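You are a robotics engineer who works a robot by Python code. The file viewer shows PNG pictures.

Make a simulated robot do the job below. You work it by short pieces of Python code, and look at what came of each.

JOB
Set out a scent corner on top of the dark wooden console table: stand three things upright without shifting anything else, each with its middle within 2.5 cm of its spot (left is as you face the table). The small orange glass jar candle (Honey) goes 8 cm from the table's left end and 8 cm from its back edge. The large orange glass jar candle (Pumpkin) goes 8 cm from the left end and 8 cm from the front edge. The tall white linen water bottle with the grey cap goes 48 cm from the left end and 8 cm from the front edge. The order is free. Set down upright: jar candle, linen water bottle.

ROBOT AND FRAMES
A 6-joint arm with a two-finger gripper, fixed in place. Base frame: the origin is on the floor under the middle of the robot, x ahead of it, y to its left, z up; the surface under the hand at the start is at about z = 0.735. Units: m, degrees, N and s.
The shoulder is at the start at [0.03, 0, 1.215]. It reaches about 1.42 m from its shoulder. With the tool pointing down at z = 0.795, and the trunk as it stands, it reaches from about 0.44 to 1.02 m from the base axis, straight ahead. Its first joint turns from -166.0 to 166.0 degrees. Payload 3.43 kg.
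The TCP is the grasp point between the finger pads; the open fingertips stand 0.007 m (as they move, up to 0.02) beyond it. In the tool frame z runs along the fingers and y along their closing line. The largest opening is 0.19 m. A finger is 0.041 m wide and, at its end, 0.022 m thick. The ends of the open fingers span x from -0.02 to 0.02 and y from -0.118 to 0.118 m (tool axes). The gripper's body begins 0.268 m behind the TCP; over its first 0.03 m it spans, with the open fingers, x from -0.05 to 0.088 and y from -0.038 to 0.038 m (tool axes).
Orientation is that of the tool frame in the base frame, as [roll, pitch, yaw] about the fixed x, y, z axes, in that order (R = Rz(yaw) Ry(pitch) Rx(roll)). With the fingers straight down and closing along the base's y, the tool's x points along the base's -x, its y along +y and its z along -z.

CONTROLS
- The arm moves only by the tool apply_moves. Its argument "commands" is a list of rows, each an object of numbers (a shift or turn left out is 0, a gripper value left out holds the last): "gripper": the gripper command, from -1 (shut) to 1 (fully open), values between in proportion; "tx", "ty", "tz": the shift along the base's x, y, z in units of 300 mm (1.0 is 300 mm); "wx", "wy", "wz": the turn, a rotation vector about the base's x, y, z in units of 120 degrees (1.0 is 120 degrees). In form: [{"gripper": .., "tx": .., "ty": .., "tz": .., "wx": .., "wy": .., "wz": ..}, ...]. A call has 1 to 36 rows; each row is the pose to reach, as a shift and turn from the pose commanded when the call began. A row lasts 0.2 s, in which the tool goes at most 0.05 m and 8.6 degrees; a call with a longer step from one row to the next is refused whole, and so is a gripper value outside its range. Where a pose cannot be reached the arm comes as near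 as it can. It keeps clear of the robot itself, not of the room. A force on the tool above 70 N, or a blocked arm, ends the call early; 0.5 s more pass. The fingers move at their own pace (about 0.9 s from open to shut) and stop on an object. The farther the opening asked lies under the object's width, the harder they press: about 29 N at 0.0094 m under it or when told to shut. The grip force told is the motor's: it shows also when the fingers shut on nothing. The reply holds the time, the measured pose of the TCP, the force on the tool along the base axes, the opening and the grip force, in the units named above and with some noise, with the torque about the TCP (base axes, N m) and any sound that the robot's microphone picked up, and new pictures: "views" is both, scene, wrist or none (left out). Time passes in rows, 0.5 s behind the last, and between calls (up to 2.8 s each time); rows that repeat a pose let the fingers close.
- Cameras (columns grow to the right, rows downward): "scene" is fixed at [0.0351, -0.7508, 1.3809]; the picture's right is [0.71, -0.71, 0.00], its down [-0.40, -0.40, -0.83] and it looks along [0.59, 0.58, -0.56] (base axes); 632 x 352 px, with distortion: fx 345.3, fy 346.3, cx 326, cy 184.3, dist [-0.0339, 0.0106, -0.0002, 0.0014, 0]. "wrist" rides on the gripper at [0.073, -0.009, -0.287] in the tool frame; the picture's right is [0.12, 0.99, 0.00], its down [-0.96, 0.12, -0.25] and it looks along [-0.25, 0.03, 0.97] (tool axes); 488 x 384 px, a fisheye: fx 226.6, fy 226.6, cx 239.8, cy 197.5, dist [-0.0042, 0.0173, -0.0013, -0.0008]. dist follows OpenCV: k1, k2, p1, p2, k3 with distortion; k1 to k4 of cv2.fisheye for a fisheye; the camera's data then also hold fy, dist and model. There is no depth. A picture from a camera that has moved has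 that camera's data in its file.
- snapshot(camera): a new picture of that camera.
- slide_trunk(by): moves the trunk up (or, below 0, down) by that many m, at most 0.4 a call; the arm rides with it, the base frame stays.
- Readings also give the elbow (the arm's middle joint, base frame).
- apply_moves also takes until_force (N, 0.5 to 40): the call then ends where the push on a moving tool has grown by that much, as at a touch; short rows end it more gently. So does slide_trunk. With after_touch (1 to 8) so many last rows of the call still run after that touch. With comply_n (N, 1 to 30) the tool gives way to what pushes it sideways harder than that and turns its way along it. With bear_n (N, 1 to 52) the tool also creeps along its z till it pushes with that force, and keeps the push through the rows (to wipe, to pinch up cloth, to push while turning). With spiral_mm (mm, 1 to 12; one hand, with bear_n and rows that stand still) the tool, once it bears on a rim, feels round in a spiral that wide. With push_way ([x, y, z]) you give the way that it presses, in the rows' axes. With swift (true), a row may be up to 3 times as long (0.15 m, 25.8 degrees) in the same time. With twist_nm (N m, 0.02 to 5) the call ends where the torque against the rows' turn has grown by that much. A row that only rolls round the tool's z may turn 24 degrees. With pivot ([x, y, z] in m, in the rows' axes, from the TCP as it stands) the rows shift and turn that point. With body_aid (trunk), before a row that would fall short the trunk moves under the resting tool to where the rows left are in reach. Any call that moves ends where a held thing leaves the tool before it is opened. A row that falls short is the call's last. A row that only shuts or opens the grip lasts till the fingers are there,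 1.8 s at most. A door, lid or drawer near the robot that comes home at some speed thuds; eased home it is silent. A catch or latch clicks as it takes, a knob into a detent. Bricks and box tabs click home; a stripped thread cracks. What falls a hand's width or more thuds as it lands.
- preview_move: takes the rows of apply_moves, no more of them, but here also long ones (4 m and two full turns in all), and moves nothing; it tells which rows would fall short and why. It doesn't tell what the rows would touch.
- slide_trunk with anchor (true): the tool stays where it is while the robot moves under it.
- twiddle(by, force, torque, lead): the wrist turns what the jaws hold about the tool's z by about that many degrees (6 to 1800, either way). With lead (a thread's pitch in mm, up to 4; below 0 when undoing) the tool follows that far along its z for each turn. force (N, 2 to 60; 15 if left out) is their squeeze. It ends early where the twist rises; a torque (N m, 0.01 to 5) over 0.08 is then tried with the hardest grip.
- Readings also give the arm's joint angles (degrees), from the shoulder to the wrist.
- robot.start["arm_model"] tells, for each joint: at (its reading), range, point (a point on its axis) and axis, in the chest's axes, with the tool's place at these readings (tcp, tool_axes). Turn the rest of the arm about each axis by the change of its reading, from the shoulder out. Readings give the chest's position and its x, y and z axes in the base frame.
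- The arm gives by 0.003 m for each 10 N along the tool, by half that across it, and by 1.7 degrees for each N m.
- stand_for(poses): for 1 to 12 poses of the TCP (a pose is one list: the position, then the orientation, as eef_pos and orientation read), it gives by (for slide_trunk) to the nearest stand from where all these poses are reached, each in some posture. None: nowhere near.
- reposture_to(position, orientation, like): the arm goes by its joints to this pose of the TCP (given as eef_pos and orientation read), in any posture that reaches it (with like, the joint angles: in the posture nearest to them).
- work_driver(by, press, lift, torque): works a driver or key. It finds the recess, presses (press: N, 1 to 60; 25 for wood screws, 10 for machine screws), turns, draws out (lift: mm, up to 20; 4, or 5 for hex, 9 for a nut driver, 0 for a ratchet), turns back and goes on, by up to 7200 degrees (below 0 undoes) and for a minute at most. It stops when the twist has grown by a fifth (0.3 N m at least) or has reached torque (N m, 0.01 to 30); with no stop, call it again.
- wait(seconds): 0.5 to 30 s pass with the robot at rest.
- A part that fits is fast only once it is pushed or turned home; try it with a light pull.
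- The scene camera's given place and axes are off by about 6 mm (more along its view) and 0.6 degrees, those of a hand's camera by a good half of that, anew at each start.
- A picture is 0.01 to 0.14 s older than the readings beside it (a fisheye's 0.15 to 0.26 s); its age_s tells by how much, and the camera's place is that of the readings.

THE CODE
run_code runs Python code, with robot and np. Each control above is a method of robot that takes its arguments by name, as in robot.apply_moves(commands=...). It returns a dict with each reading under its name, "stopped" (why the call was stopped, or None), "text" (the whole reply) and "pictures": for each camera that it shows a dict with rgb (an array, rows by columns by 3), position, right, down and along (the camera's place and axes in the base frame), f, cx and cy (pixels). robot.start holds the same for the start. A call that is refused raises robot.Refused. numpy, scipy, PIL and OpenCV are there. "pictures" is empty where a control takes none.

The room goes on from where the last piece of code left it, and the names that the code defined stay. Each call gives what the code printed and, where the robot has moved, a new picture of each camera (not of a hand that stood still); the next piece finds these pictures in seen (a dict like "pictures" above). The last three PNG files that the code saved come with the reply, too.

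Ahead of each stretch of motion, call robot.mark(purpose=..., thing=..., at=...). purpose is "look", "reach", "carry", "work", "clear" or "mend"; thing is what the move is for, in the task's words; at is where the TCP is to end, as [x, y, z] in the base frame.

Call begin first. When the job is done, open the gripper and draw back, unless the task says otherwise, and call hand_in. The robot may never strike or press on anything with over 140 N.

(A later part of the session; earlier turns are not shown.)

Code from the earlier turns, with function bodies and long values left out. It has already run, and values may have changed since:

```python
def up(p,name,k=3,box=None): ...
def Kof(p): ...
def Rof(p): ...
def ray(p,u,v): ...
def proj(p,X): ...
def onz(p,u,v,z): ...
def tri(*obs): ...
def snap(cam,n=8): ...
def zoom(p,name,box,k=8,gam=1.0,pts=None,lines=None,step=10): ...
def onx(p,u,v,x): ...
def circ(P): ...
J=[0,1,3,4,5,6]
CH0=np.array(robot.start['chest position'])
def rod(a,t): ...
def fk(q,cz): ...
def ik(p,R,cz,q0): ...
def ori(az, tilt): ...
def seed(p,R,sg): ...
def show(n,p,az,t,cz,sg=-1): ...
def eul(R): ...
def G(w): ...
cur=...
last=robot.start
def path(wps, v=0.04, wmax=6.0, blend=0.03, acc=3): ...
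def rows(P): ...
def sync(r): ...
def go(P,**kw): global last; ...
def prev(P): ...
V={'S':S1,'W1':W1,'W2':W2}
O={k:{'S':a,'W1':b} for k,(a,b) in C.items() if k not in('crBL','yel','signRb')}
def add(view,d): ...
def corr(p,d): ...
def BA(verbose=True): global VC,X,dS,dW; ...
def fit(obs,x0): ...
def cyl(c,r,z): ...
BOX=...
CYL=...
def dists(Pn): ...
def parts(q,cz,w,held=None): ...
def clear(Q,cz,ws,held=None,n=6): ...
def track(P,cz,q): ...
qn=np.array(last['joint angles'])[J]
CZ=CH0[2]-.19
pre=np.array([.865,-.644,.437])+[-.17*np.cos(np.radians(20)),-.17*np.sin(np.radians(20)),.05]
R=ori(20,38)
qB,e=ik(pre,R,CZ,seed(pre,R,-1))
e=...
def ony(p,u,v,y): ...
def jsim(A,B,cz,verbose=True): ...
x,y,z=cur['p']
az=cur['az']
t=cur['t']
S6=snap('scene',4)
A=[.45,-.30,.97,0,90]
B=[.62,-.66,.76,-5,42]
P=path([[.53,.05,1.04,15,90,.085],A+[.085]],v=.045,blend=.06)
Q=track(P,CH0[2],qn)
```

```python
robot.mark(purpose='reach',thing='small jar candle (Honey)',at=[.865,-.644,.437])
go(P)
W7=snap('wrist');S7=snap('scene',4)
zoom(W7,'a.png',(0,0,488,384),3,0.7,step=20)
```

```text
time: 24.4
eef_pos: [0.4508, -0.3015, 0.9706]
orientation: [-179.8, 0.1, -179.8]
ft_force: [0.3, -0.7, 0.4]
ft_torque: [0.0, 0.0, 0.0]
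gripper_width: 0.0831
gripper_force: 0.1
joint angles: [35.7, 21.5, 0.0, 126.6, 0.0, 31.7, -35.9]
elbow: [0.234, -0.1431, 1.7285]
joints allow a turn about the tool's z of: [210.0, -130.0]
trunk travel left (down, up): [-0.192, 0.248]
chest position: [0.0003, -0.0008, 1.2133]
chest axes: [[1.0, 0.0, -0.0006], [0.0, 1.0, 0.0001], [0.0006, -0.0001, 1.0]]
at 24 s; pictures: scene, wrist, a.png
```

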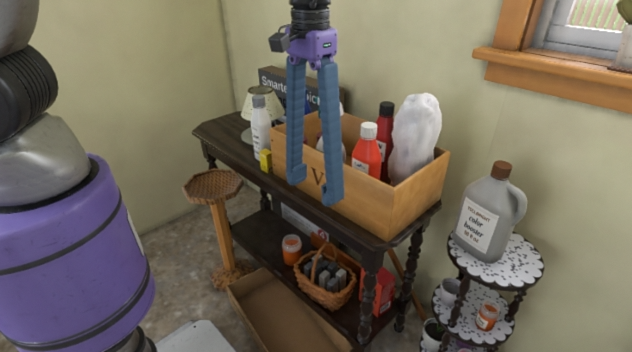

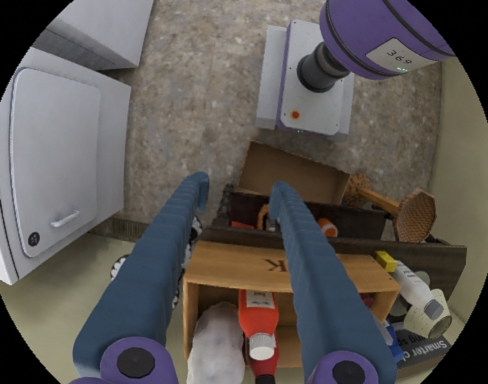

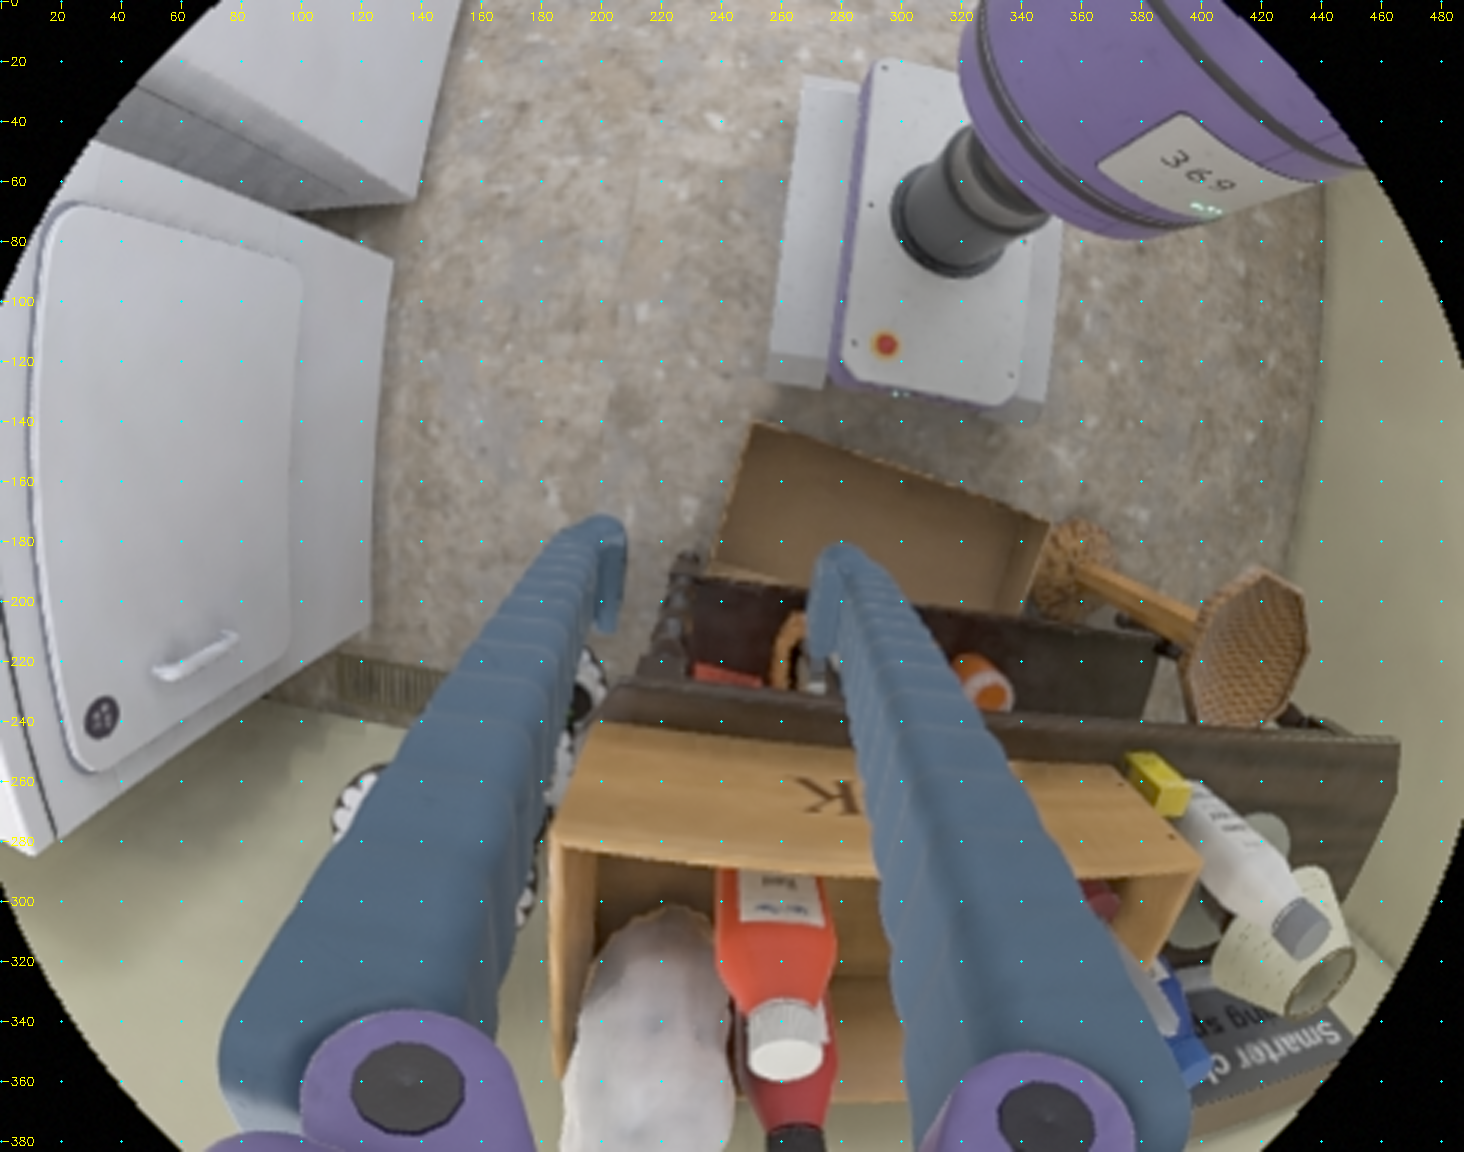

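```python
R=ori(*B[3:]);qB,e=ik(np.array(B[:3]),R,CH0[2],seed(B[:3],R,-1))
like=[float(v) for v in np.insert(qB,2,0)];print(like)
last=robot.reposture_to(position=B[:3],orientation=[float(v) for v in eul(R)],like=like);print(last['text']);sync(last);print(cur)
W8=snap('wrist');S8=snap('scene',4)
zoom(W8,'a.png',(0,0,488,384),3,0.7,step=20);zoom(S8,'b.png',(0,0,632,352),3,0.8,step=20)
```

```text
[65.87656410017196, 62.661614671139326, 0.0, 100.75626293048882, -76.54870796982165, -41.828562874824364, 21.951151672653015]
time: 28.7
eef_pos: [0.6208, -0.6602, 0.7603]
orientation: [-179.8, 47.9, 175.2]
ft_force: [-0.6, 0.5, -0.6]
ft_torque: [-0.01, -0.01, 0.03]
gripper_width: 0.0831
gripper_force: 0.1
joint angles: [65.9, 62.5, 0.0, 100.8, -76.6, -41.7, 21.9]
elbow: [0.2503, -0.4802, 1.4363]
trunk travel left (down, up): [-0.192, 0.248]
chest position: [-0.0001, -0.0004, 1.2133]
chest axes: [[1.0, 0.0, -0.0005], [0.0, 1.0, 0.0003], [0.0005, -0.0003, 1.0]]
{'p': array([ 0.6208, -0.6602,  0.7603]), 'R': array([[-0.6681,  0.0863,  0.7391],
       [ 0.0561,  0.9963, -0.0656],
       [-0.742 , -0.0023, -0.6704]]), 'az': -4.948395439099559, 't': 42.09982636026051, 'w': np.float64(0.085)}
at 29 s; pictures: scene, wrist, a.png, b.png
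```

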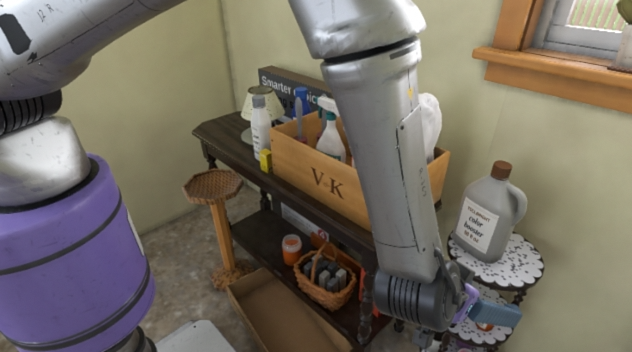

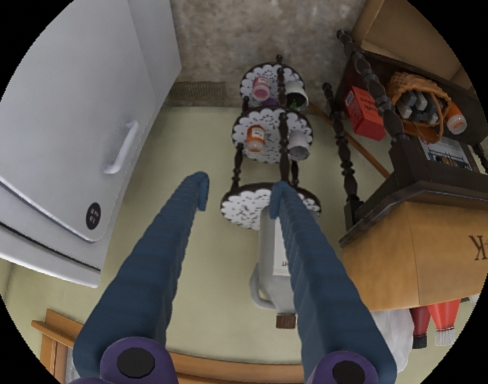

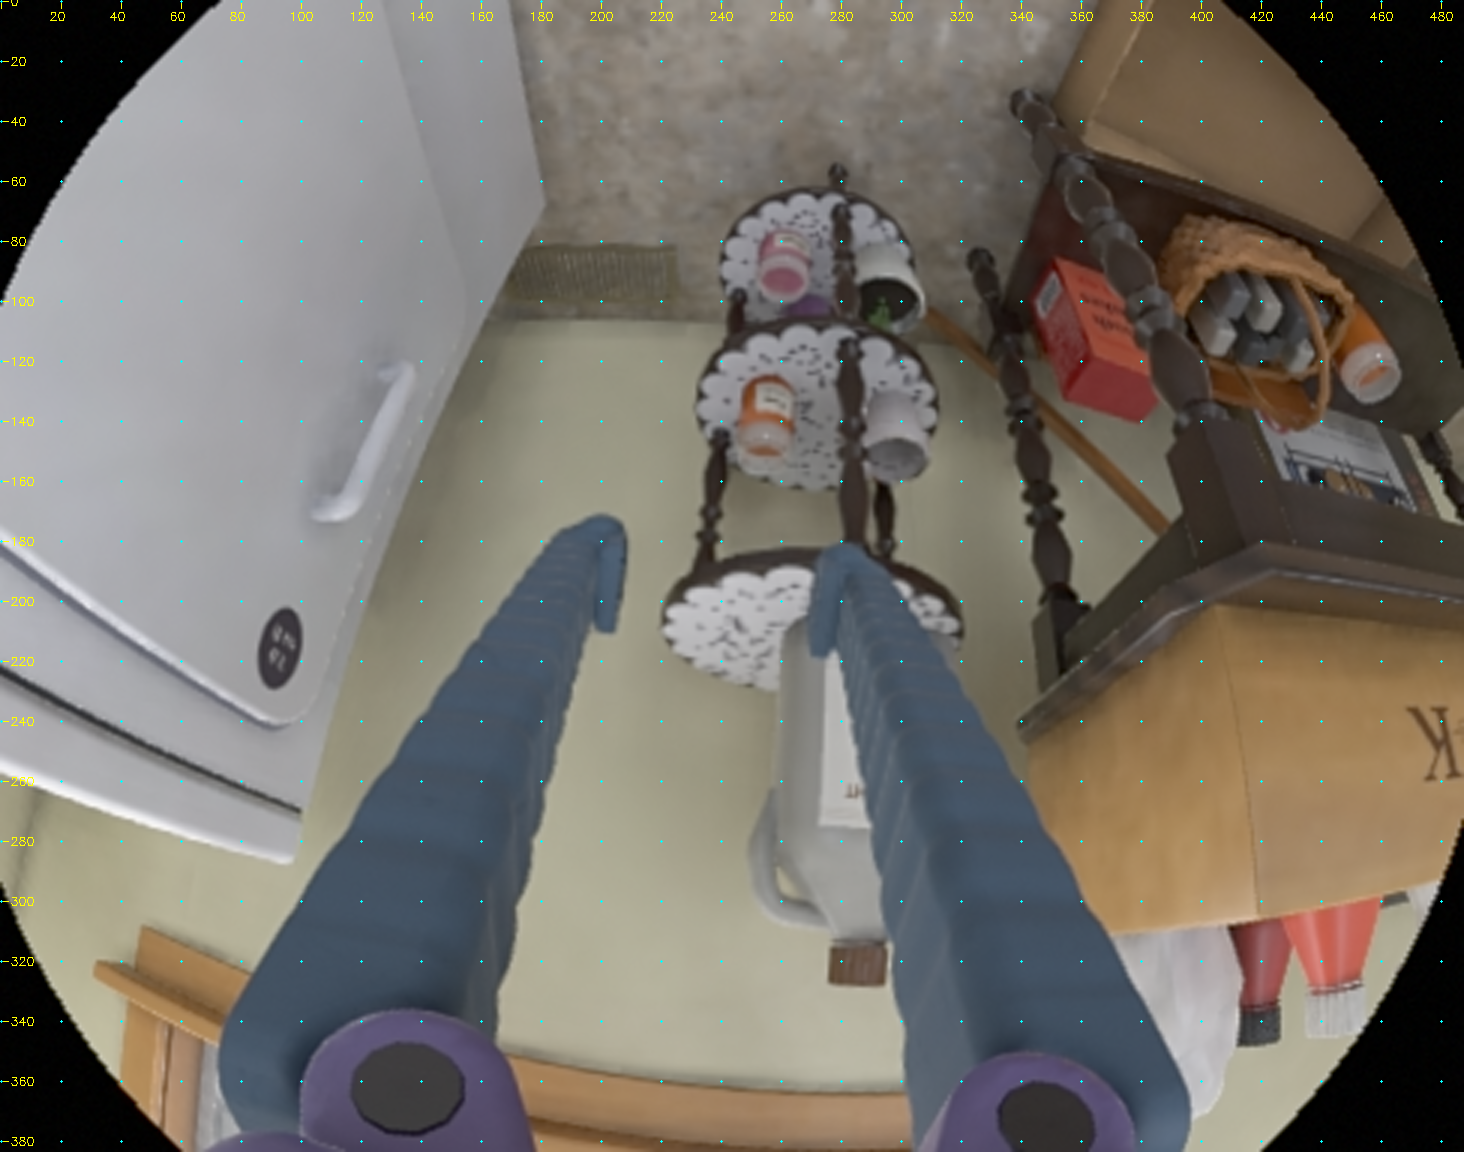

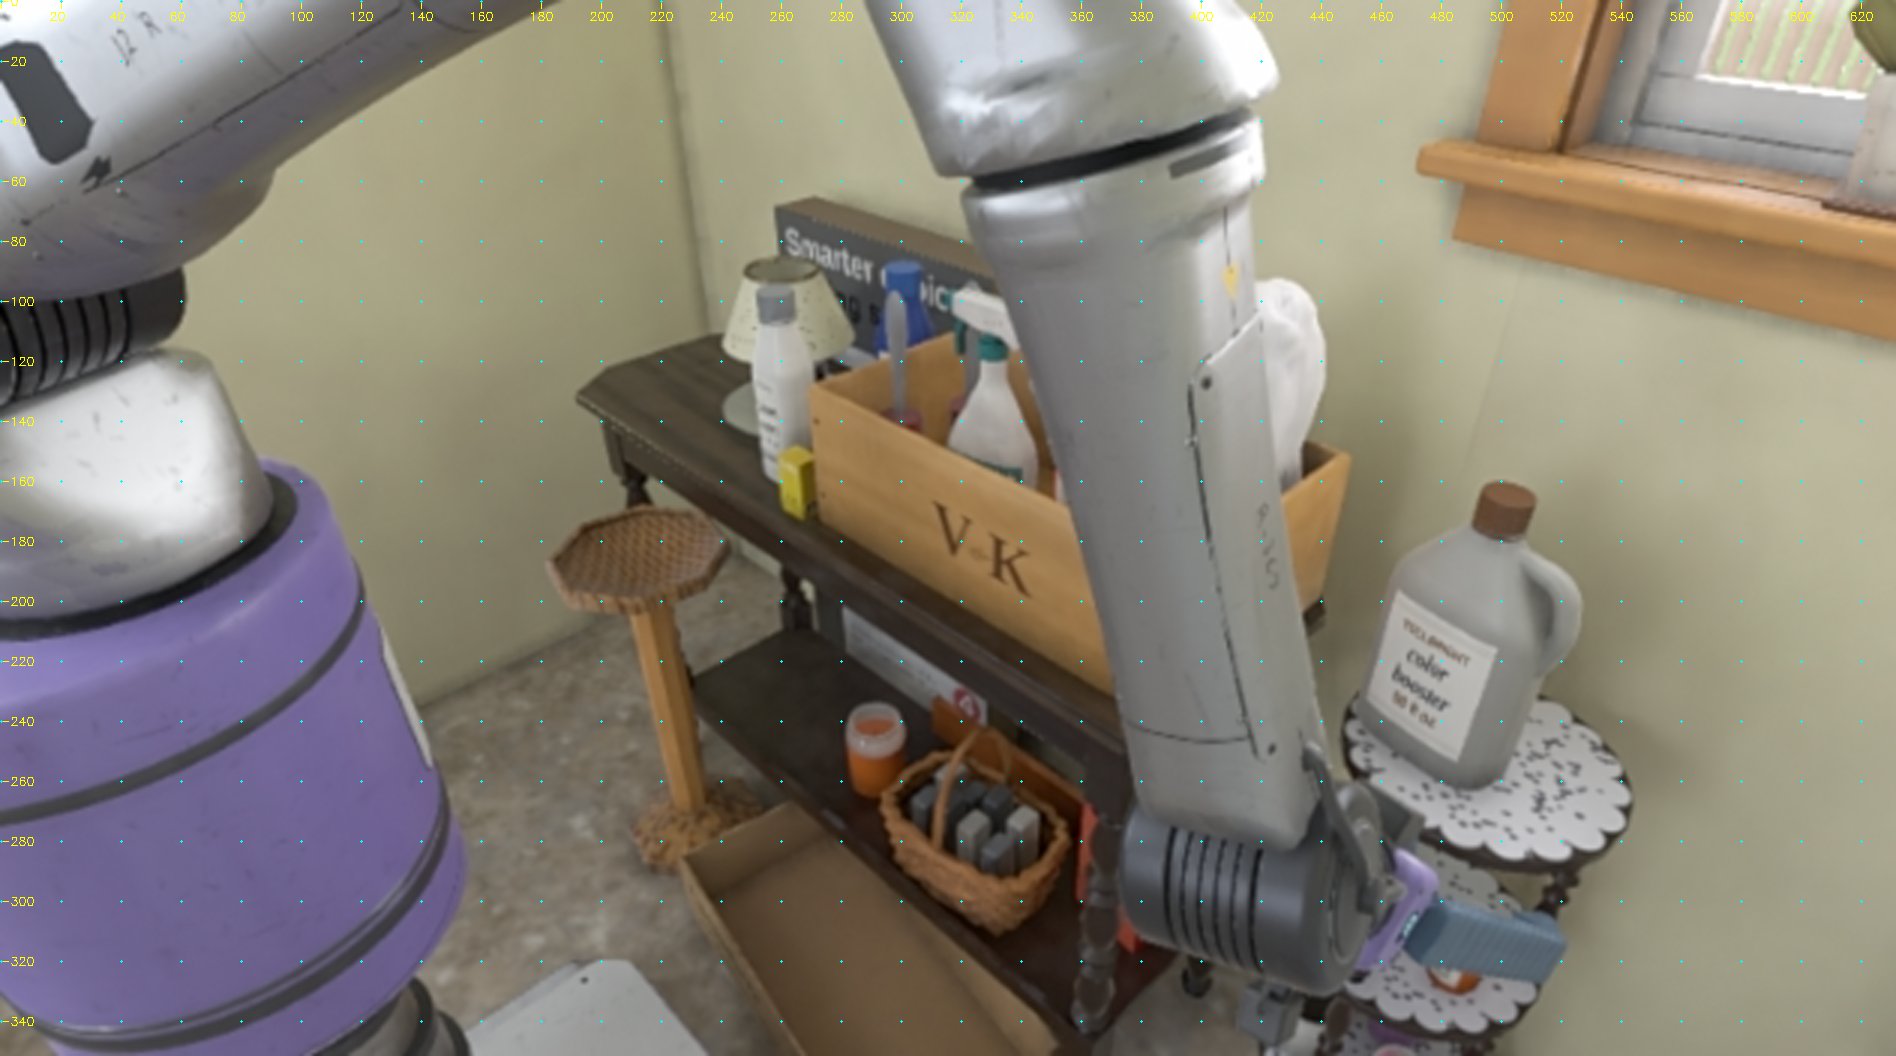

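```python
zoom(W8,'a.png',(220,95,320,195),12,0.8,step=5)
zoom(W8,'b.png',(330,30,488,170),8,0.6)
zoom(W7,'c.png',(210,160,475,300),6,0.6)
```

```text
at 29 s; pictures: a.png, b.png, c.png
```

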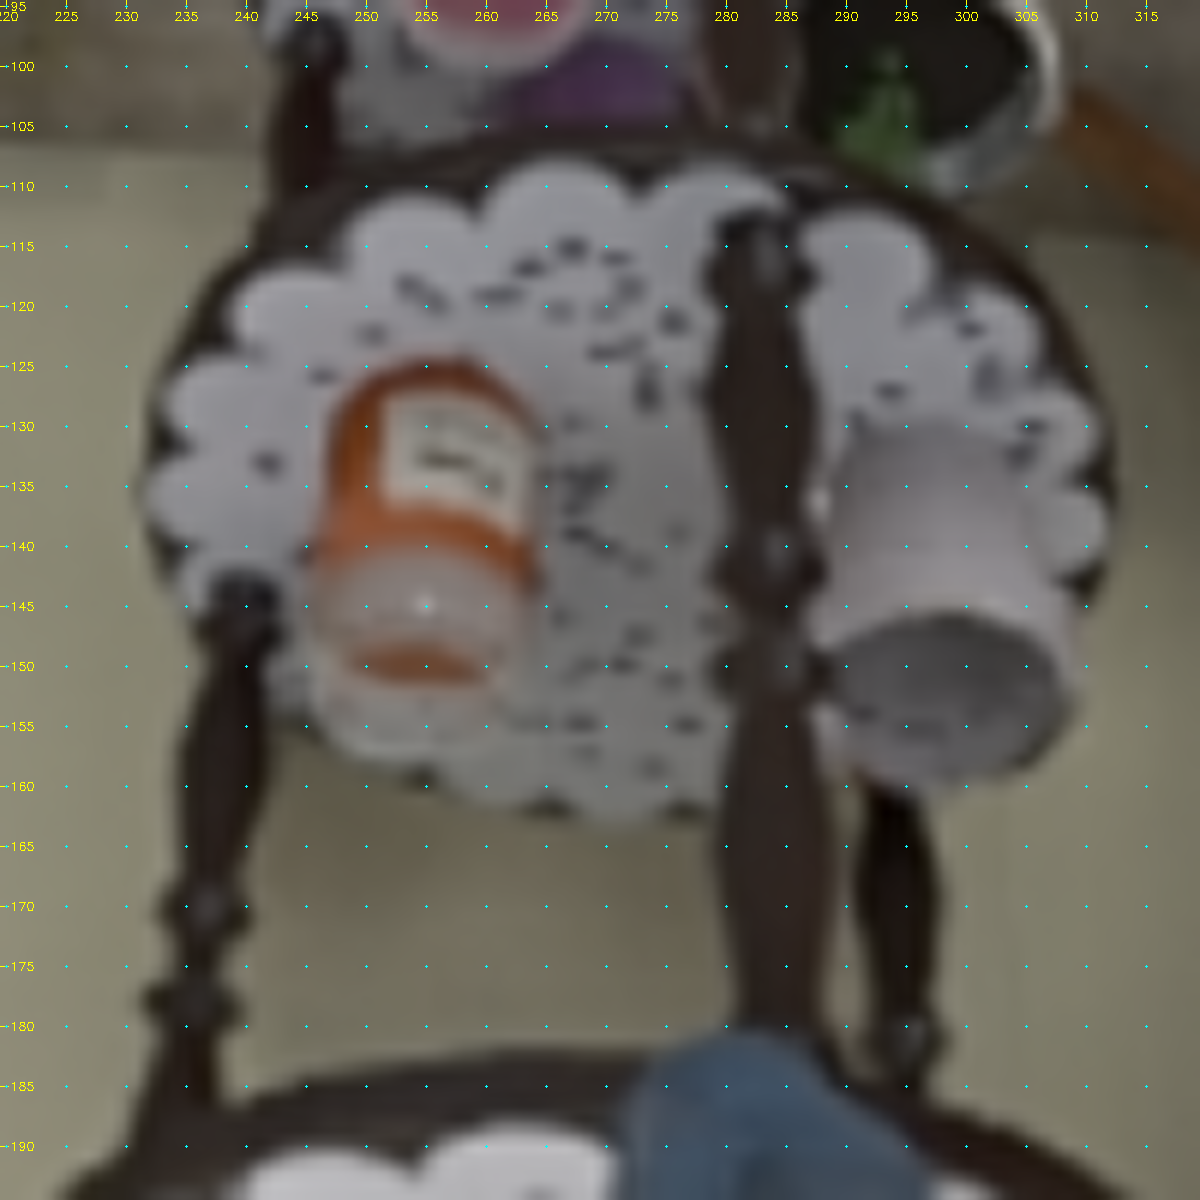

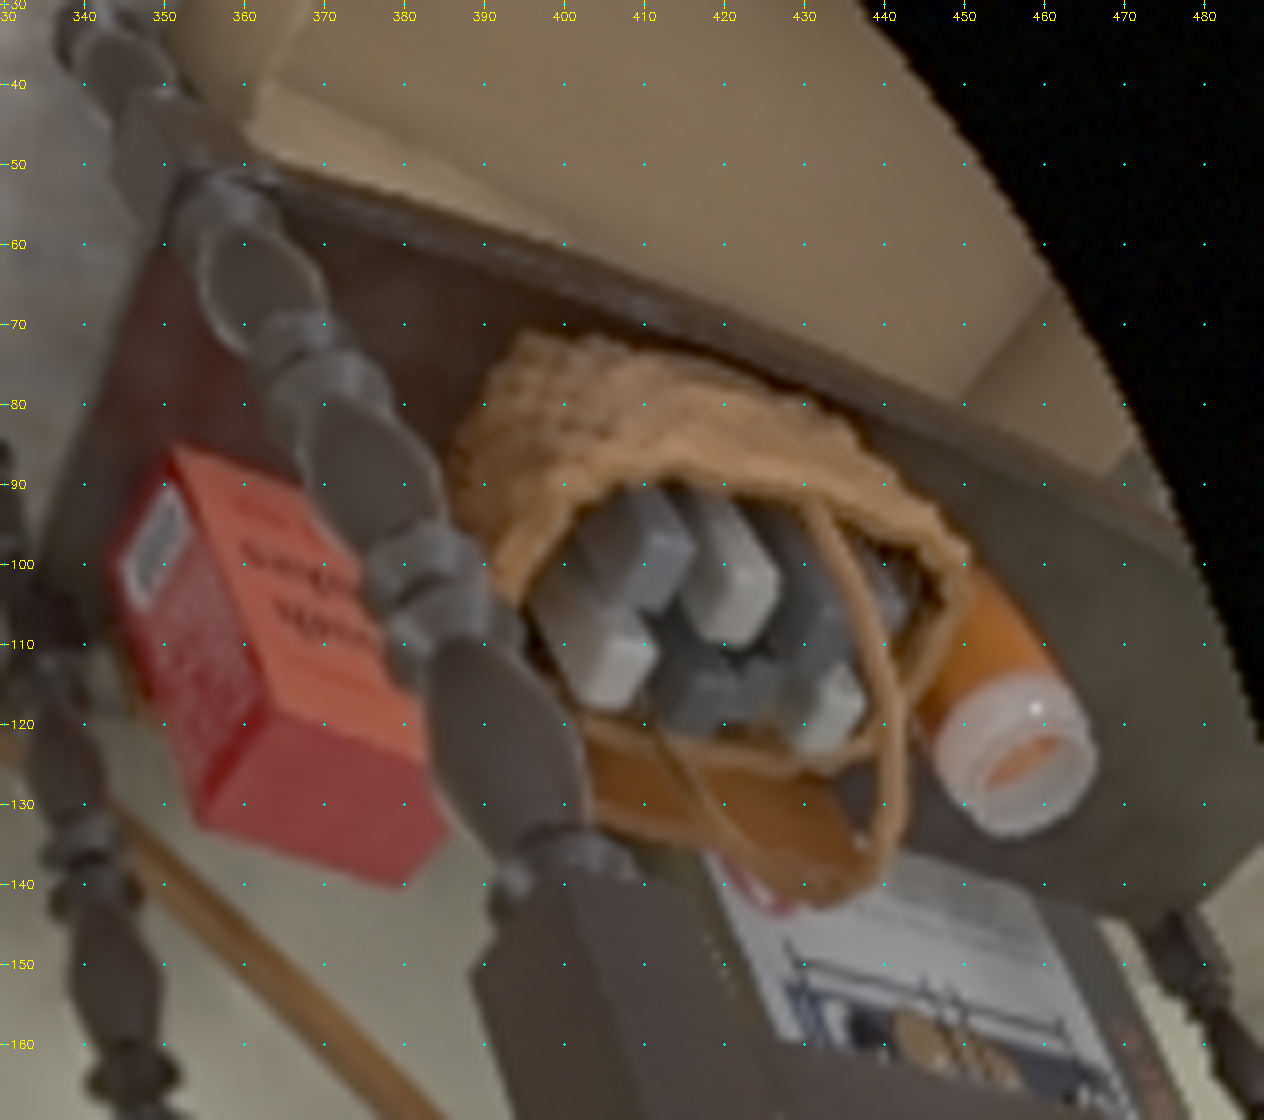

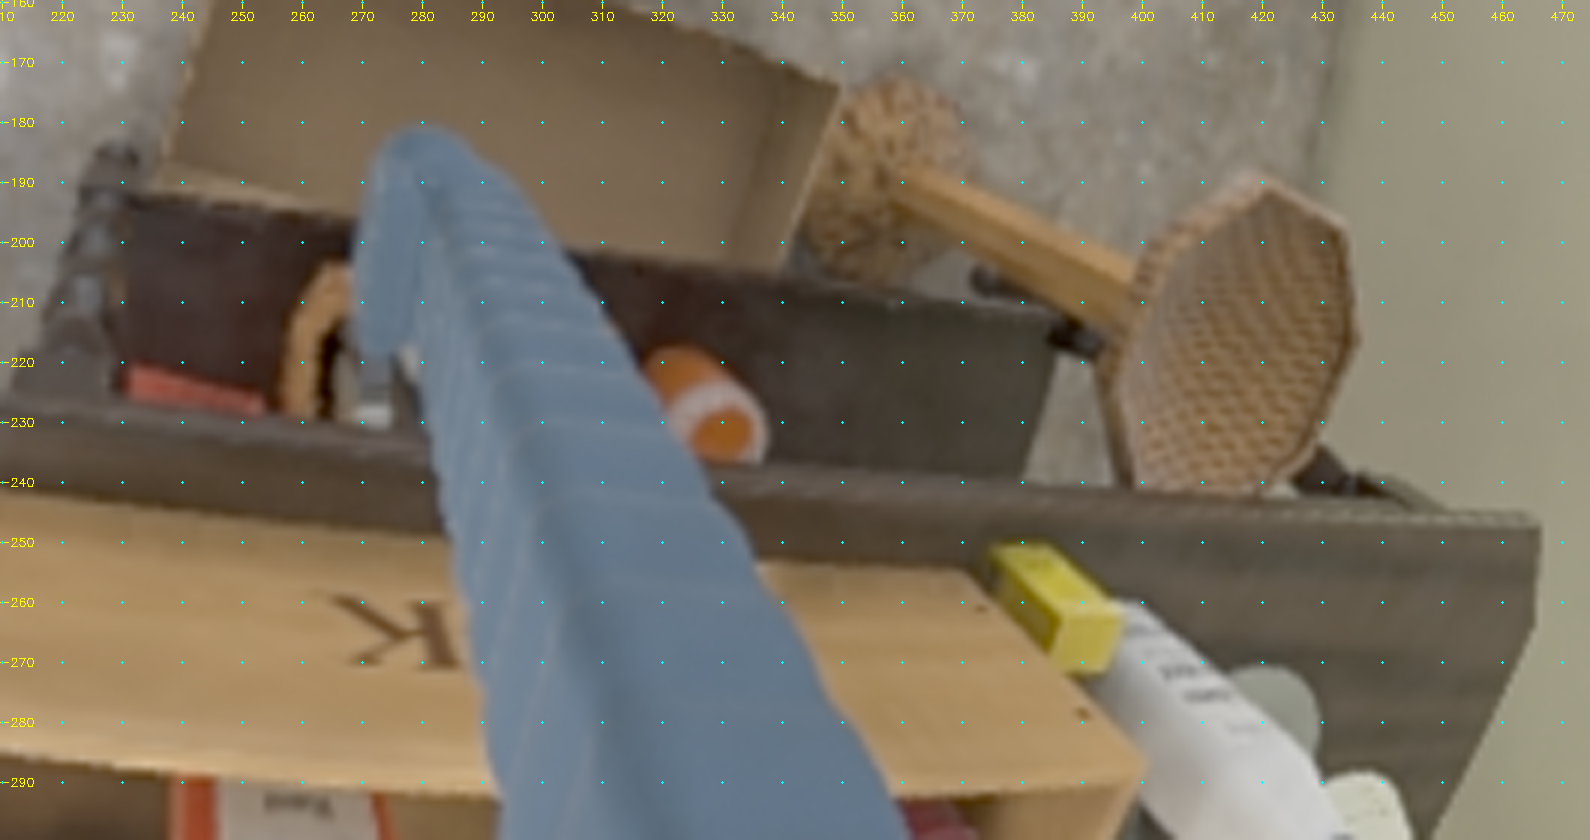

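```python
V['W7']=W7;V['W8']=W8
add('W7',dict(tabFL1=(466.3,247.3),tabFL2=(465.3,264),crFL=(400.7,287),cb1=(350,173.7),cb2=(250.7,139.7),estop=(295,114.2),appl=(130.5,86),crFR=(183,277.7),white=(261.3,352.5),prim=(330.7,232.5),wk1=(420,188.5),wk2=(434,198),wk3=(436,217),applB=(123.3,211)))
add('W4',dict(wk1=(323,131.5),wk2=(340,151),wk3=(339,177)));add('W1',dict(wk1=(359,74),wk2=(378,84),wk3=(387,107)))
add('W8',dict(crFR=(419,307),lTR=(272.7,274.7),d1=(241.7,133),d2=(246.3,125.8),d3=(250.5,122.3),d4=(267.2,115.2),d5=(263.6,116.8),hl=(251.3,136.6),prim=(457.8,126.8),rb1=(351,85),rb2=(363.5,118.5),rb3=(379.5,140.5),applB=(181.5,68)))
add('W2',dict(applB=(134,119.3)))
add('S',dict(d1=(498.7,328.7),d2=(489.8,333.4),d3=(483.8,333.7),d4=(465,331.8),d5=(469,332.3),hl=(488,321.2),prim=(291.3,239.7),rb1=(377,317.5),rb2=(381.5,285),rb3=(382,266.3)))
BA()
Sc=VC['S'];c8=VC['W8'];zm=np.mean([X['d%d'%i][2] for i in range(1,6)]);print(zm)
print(circ([onz(Sc,*q,zm+.003) for q in [(474.5,321),(476,326),(480,329.5),(486,331.3),(490.5,329.5),(492.5,326.5)]]+[onz(c8,*q,zm+.003) for q in [(247,130),(250,126),(256,124.2),(261,126.3),(264,130.5)]]))
print('leg',tri((Sc,457.7,304),(c8,283.4,141.7)),tri((Sc,451,323),(c8,282.5,117.5)),'leg2',tri((Sc,517,298.5),(c8,236.7,170.7)))
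```

```text
dS [ 0.0003  0.0005 -0.0028  0.0043  0.0033  0.0006] dW [ 0.0018  0.0018 -0.0005  0.0011  0.0006 -0.0039] cost 37.577785469697076
tabFL1 [0.6032 0.6458 0.7334] {'S': 0.5, 'W1': 0.1, 'W2': 0.5, 'W4': 0.2, 'W7': 0.2}
tabFL2 [0.6794 0.6969 0.735 ] {'S': 0.2, 'W1': 0.2, 'W2': 0.5, 'W4': 0.1, 'W7': 0.4}
tabBL1 [0.866  0.7016 0.7317] {'S': 0.1, 'W1': 0.1}
crFL [0.6383 0.1098 0.9058] {'S': 0.3, 'W1': 0.3, 'W2': 0.6, 'W7': 0.5}
crFR [ 0.6385 -0.3861  0.9057] {'S': 0.1, 'W1': 0.5, 'W2': 0.5, 'W4': 0.7, 'W7': 0.3, 'W8': 0.6}
grey [ 0.7104 -0.3255  0.9846] {'S': 0.2, 'W1': 0.3, 'W2': 0.3}
white [ 0.7299 -0.2262  0.9943] {'S': 0.2, 'W1': 0.3, 'W4': 0.3, 'W7': 0.1}
black [ 0.849  -0.1965  1.0135] {'S': 0.2, 'W1': 0.1, 'W2': 0.5, 'W4': 0.3}
brown [ 0.8842 -0.5429  0.9382] {'S': 0.1, 'W1': 0.4, 'W2': 0.4}
blue [0.8262 0.1625 0.9823] {'S': 0.8, 'W1': 0.2}
lamp [0.7886 0.3517 0.9443] {'S': 0.6, 'W1': 0.1, 'W2': 0.3, 'W4': 0.2}
signL [0.9878 0.6493 0.9279] {'S': 0.2, 'W1': 0.1}
signR [0.9882 0.1681 0.9262] {'S': 0.1, 'W1': 0.1}
signLb [1.0697 0.6531 0.9283] {'S': 0.5, 'W1': 0.3}
lTL [ 0.8573 -0.483   0.8229] {'W2': 0.2, 'S': 0.2}
lTR [ 0.8344 -0.5852  0.8242] {'W2': 0.0, 'S': 0.2, 'W8': 0.1}
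lBR [ 0.8372 -0.5858  0.6882] {'W2': 0.3, 'S': 0.2}
lBL [ 0.8565 -0.4825  0.6897] {'W2': 0.1, 'S': 0.1}
dot [ 0.8882 -0.6888  0.6546] {'W2': 0.2, 'S': 0.2}
cb1 [0.4573 0.3019 0.1278] {'W2': 0.6, 'S': 1.4, 'W4': 0.4, 'W7': 0.2}
cb2 [ 0.3682 -0.2592  0.1182] {'W2': 0.1, 'W1': 0.1, 'W4': 0.2, 'W7': 0.1}
estop [ 0.2236 -0.0827  0.2427] {'W2': 0.3, 'W1': 0.1, 'W4': 0.5, 'W7': 0.3}
appl [ 0.1077 -0.9906  0.0217] {'W2': 0.3, 'W1': 0.1, 'W7': 0.2}
tabFR1 [ 0.602  -0.3702  0.7306] {'W4': 0.1, 'W2': 0.1}
crBL [0.9173 0.111  0.9049] {'W4': 0.0, 'W1': 0.0}
prim [0.7586 0.1906 0.2804] {'W7': 1.9, 'W8': 0.3, 'S': 0.7}
wk1 [0.4288 0.416  0.565 ] {'W7': 0.1, 'W4': 0.4, 'W1': 0.8}
wk2 [0.4514 0.5007 0.5825] {'W7': 0.3, 'W4': 0.6, 'W1': 0.7}
wk3 [0.53   0.5544 0.5799] {'W7': 0.2, 'W4': 0.5, 'W1': 0.7}
applB [ 0.8459 -0.9805  0.0403] {'W7': 3.2, 'W8': 0.2, 'W2': 0.3}
d1 [ 0.8816 -0.6885  0.3947] {'W8': 0.2, 'S': 0.2}
d2 [ 0.8431 -0.6749  0.3989] {'W8': 0.1, 'S': 0.1}
d3 [ 0.8275 -0.6622  0.3997] {'W8': 0.2, 'S': 0.2}
d4 [ 0.7959 -0.6159  0.3964] {'W8': 0.1, 'S': 0.1}
d5 [ 0.8029 -0.6258  0.3967] {'W8': 0.1, 'S': 0.1}
hl [ 0.8436 -0.6568  0.4428] {'W8': 0.0, 'S': 0.0}
rb1 [ 0.8012 -0.29    0.1394] {'W8': 0.1, 'S': 0.1}
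rb2 [ 0.8256 -0.2753  0.3074] {'W8': 0.1, 'S': 0.1}
rb3 [ 0.7639 -0.2965  0.473 ] {'W8': 0.8, 'S': 2.0}
0.3972755808938361
(array([ 0.8602, -0.6457]), np.float64(0.0266), np.float64(0.0008))
leg (array([ 0.7716, -0.5751,  0.5187]), [0.0004, 0.0004]) (array([ 0.7493, -0.5795,  0.4539]), [0.0002, 0.0002]) leg2 (array([ 0.9247, -0.6937,  0.511 ]), [0.0005, 0.0005])
at 29 s; pictures: none, as the robot has not moved
```

```python
for k in ('rb1','rb2','rb3','applB'): O.pop(k)
qn=np.array(last['joint angles'])[J];clear([qn],CZ,.085)
last=robot.slide_trunk(by=-.19);print(last['text']);sync(last);CZ=last['chest position'][2]
W9=snap('wrist');zoom(W9,'a.png',(190,110,340,260),8,0.8,step=10)
qn=np.array(last['joint angles'])[J]
H=np.array([.860,-.646,.437])
for az,t in ((18,38),(22,38),(25,40)):
    pre=H+[-.15*np.cos(np.radians(az)),-.15*np.sin(np.radians(az)),.04]
    P=path([list(pre)+[az,t,.085],list(H)+[az,t,.085]],blend=.01);Q=track(P,CZ,qn);print(az,t,Q[-1].round());clear(Q,CZ,.085);prev(P)
```

```text
[(('fing', 'tierT'), (0.134, 0)), (('fing', 'sleg'), (0.136, 0)), (('fing', 'jug'), (0.174, 0)), (('fing', 'top'), (0.183, 0)), (('fing', 'handle'), (0.204, 0)), (('fing', 'tierM'), (0.206, 0))]
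time: 31.6
eef_pos: [0.6188, -0.6602, 0.5707]
orientation: [-179.7, 47.9, 175.3]
ft_force: [0.3, -0.3, 0.2]
ft_torque: [0.01, 0.0, 0.02]
gripper_width: 0.0831
gripper_force: 0.1
joint angles: [65.9, 62.4, 0.0, 100.9, -76.6, -41.8, 21.9]
elbow: [0.244, -0.4775, 1.249]
trunk travel left (down, up): [-0.002, 0.438]
chest position: [-0.0004, 0.0002, 1.0242]
chest axes: [[1.0, 0.0, -0.0005], [0.0, 1.0, 0.0002], [0.0005, -0.0002, 1.0]]
18 38 [  55.   92.   41. -111.  -54.   59.]
[(('fing', 'sleg'), (0.009, 8)), (('fing', 'tierM'), (0.019, 10)), (('fing', 'sleg2'), (0.026, 10)), (('wrist', 'tierT'), (0.088, 10)), (('fing', 'tierT'), (0.089, 10)), (('fore', 'appl'), (0.103, 5))]
every row is in reach
22 38 [  56.   97.   30. -117.  -60.   65.]
[(('fing', 'sleg'), (0.011, 9)), (('fing', 'tierM'), (0.019, 11)), (('fing', 'sleg2'), (0.022, 11)), (('fore', 'appl'), (0.075, 6)), (('wrist', 'appl'), (0.085, 6)), (('wrist', 'tierT'), (0.09, 11))]
every row is in reach
25 40 [  55.  102.   17. -124.  -65.   73.]
[(('fing', 'sleg'), (0.012, 9)), (('fing', 'tierM'), (0.019, 11)), (('fing', 'sleg2'), (0.019, 11)), (('fore', 'appl'), (0.054, 6)), (('wrist', 'appl'), (0.064, 6)), (('wrist', 'tierT'), (0.084, 11))]
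every row is in reach
at 32 s; pictures: scene, wrist, a.png
```

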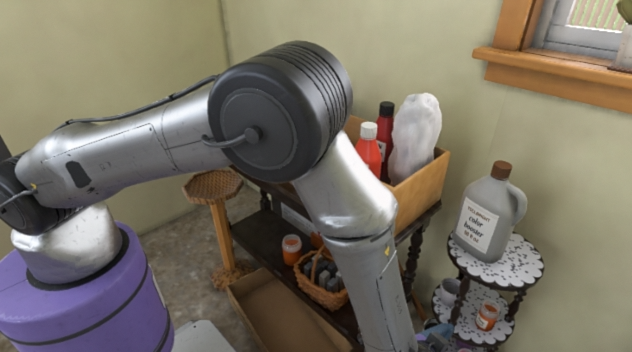

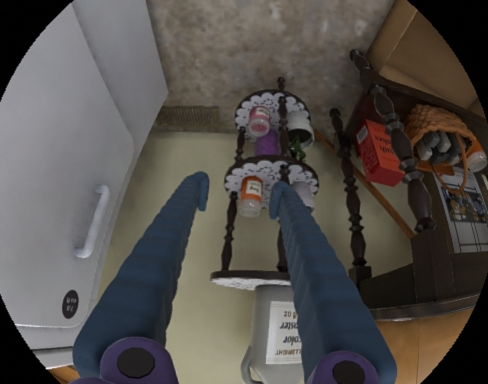

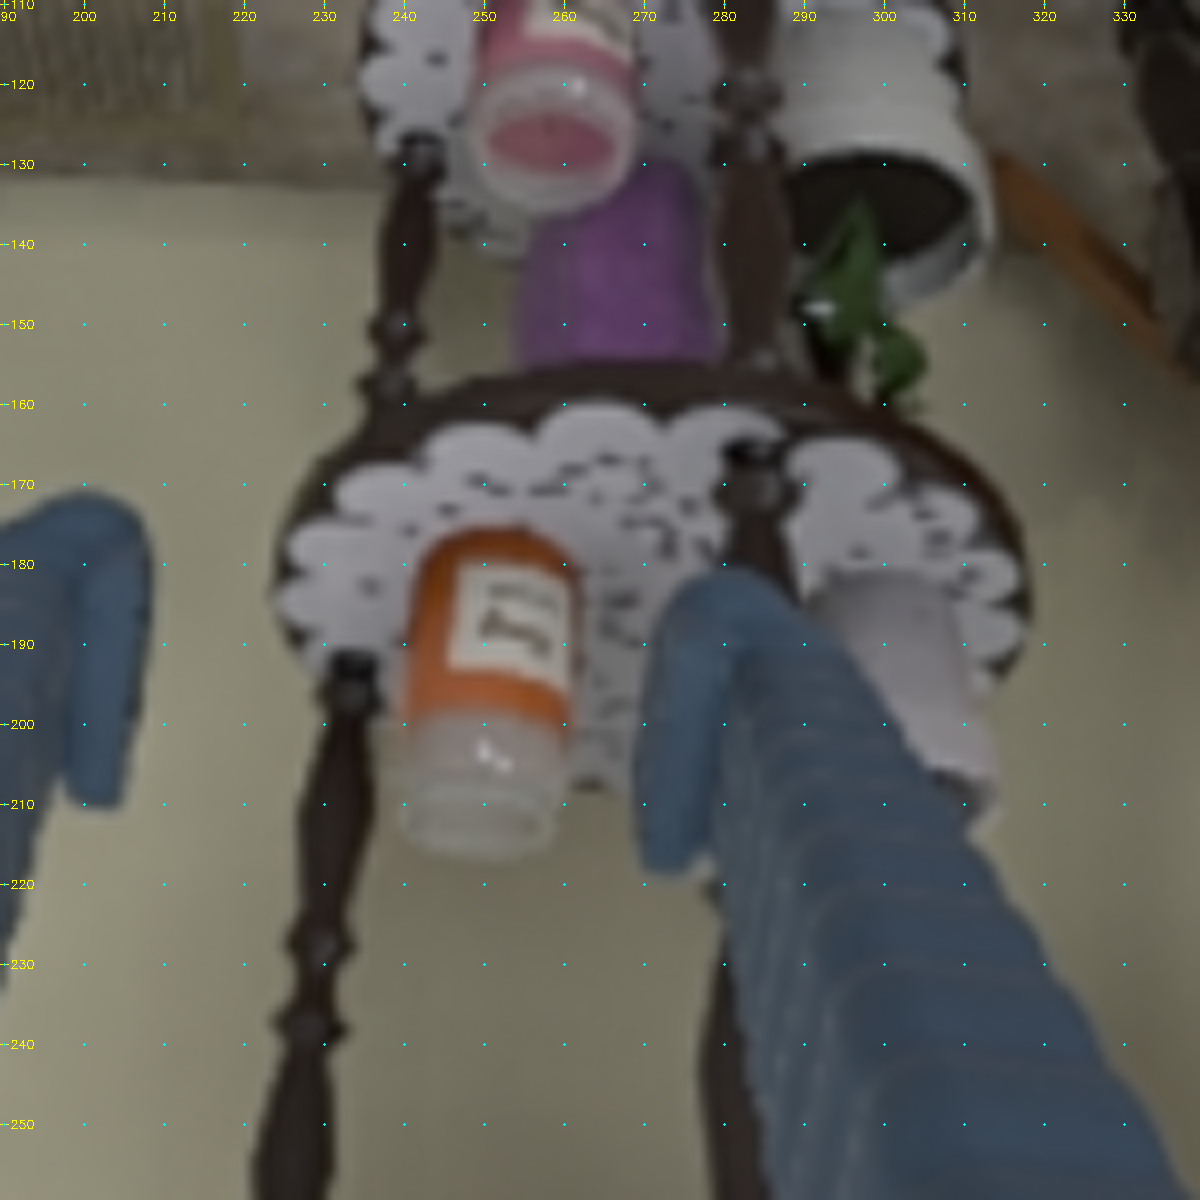

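```python
V['W9']=W9
add('W9',dict(d1=(235.7,182.7),d2=(240.7,175.8),d3=(245.3,173),d4=(265.6,166.8),d5=(261,168.2),hl=(245.3,193)))
BA(False);print({k:X[k] for k in ('d1','d2','d3','d4','d5','hl')})
az,t=20,38
pre=H+[-.12*np.cos(np.radians(az)),-.12*np.sin(np.radians(az)),.035]
P=path([list(pre)+[az,t,.083]],v=.03,wmax=4.5);clear(track(P,CZ,qn),CZ,.085)
go(P)
W10=snap('wrist');S10=snap('scene',4);E10=dict(last)
zoom(W10,'a.png',(170,130,330,280),8,0.8,step=10);zoom(S10,'b.png',(400,240,540,352),8,0.8)
```

```text
dS [-0.0002 -0.0003 -0.0036  0.0042  0.004   0.0006] dW [ 0.0017  0.0025 -0.0011  0.0014  0.0006 -0.0036] cost 28.095801838364597
{'d1': array([ 0.8907, -0.6884,  0.3851]), 'd2': array([ 0.8562, -0.6746,  0.3841]), 'd3': array([ 0.8396, -0.6621,  0.3855]), 'd4': array([ 0.8046, -0.6144,  0.3859]), 'd5': array([ 0.8119, -0.6246,  0.386 ]), 'hl': array([ 0.8468, -0.6572,  0.4396])}
[(('fing', 'sleg'), (0.055, 8)), (('fing', 'tierM'), (0.067, 8)), (('fore', 'appl'), (0.091, 8)), (('wrist', 'appl'), (0.101, 8)), (('fing', 'tierT'), (0.127, 3)), (('fing', 'sleg2'), (0.142, 8))]
time: 34.0
eef_pos: [0.7474, -0.6868, 0.4708]
orientation: [179.8, 51.9, -160.1]
ft_force: [0.3, 0.6, -0.1]
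ft_torque: [-0.02, 0.0, -0.03]
gripper_width: 0.0831
gripper_force: 0.1
joint angles: [62.8, 86.6, 0.0, 50.5, -114.0, -58.8, 52.3]
elbow: [0.2893, -0.5038, 1.0145]
joints allow a turn about the tool's z of: [120.0, -220.0]
trunk travel left (down, up): [-0.002, 0.438]
chest position: [-0.0002, 0.0002, 1.0241]
chest axes: [[1.0, 0.0, -0.0007], [0.0, 1.0, 0.0002], [0.0007, -0.0002, 1.0]]
at 34 s; pictures: scene, wrist, a.png, b.png
```

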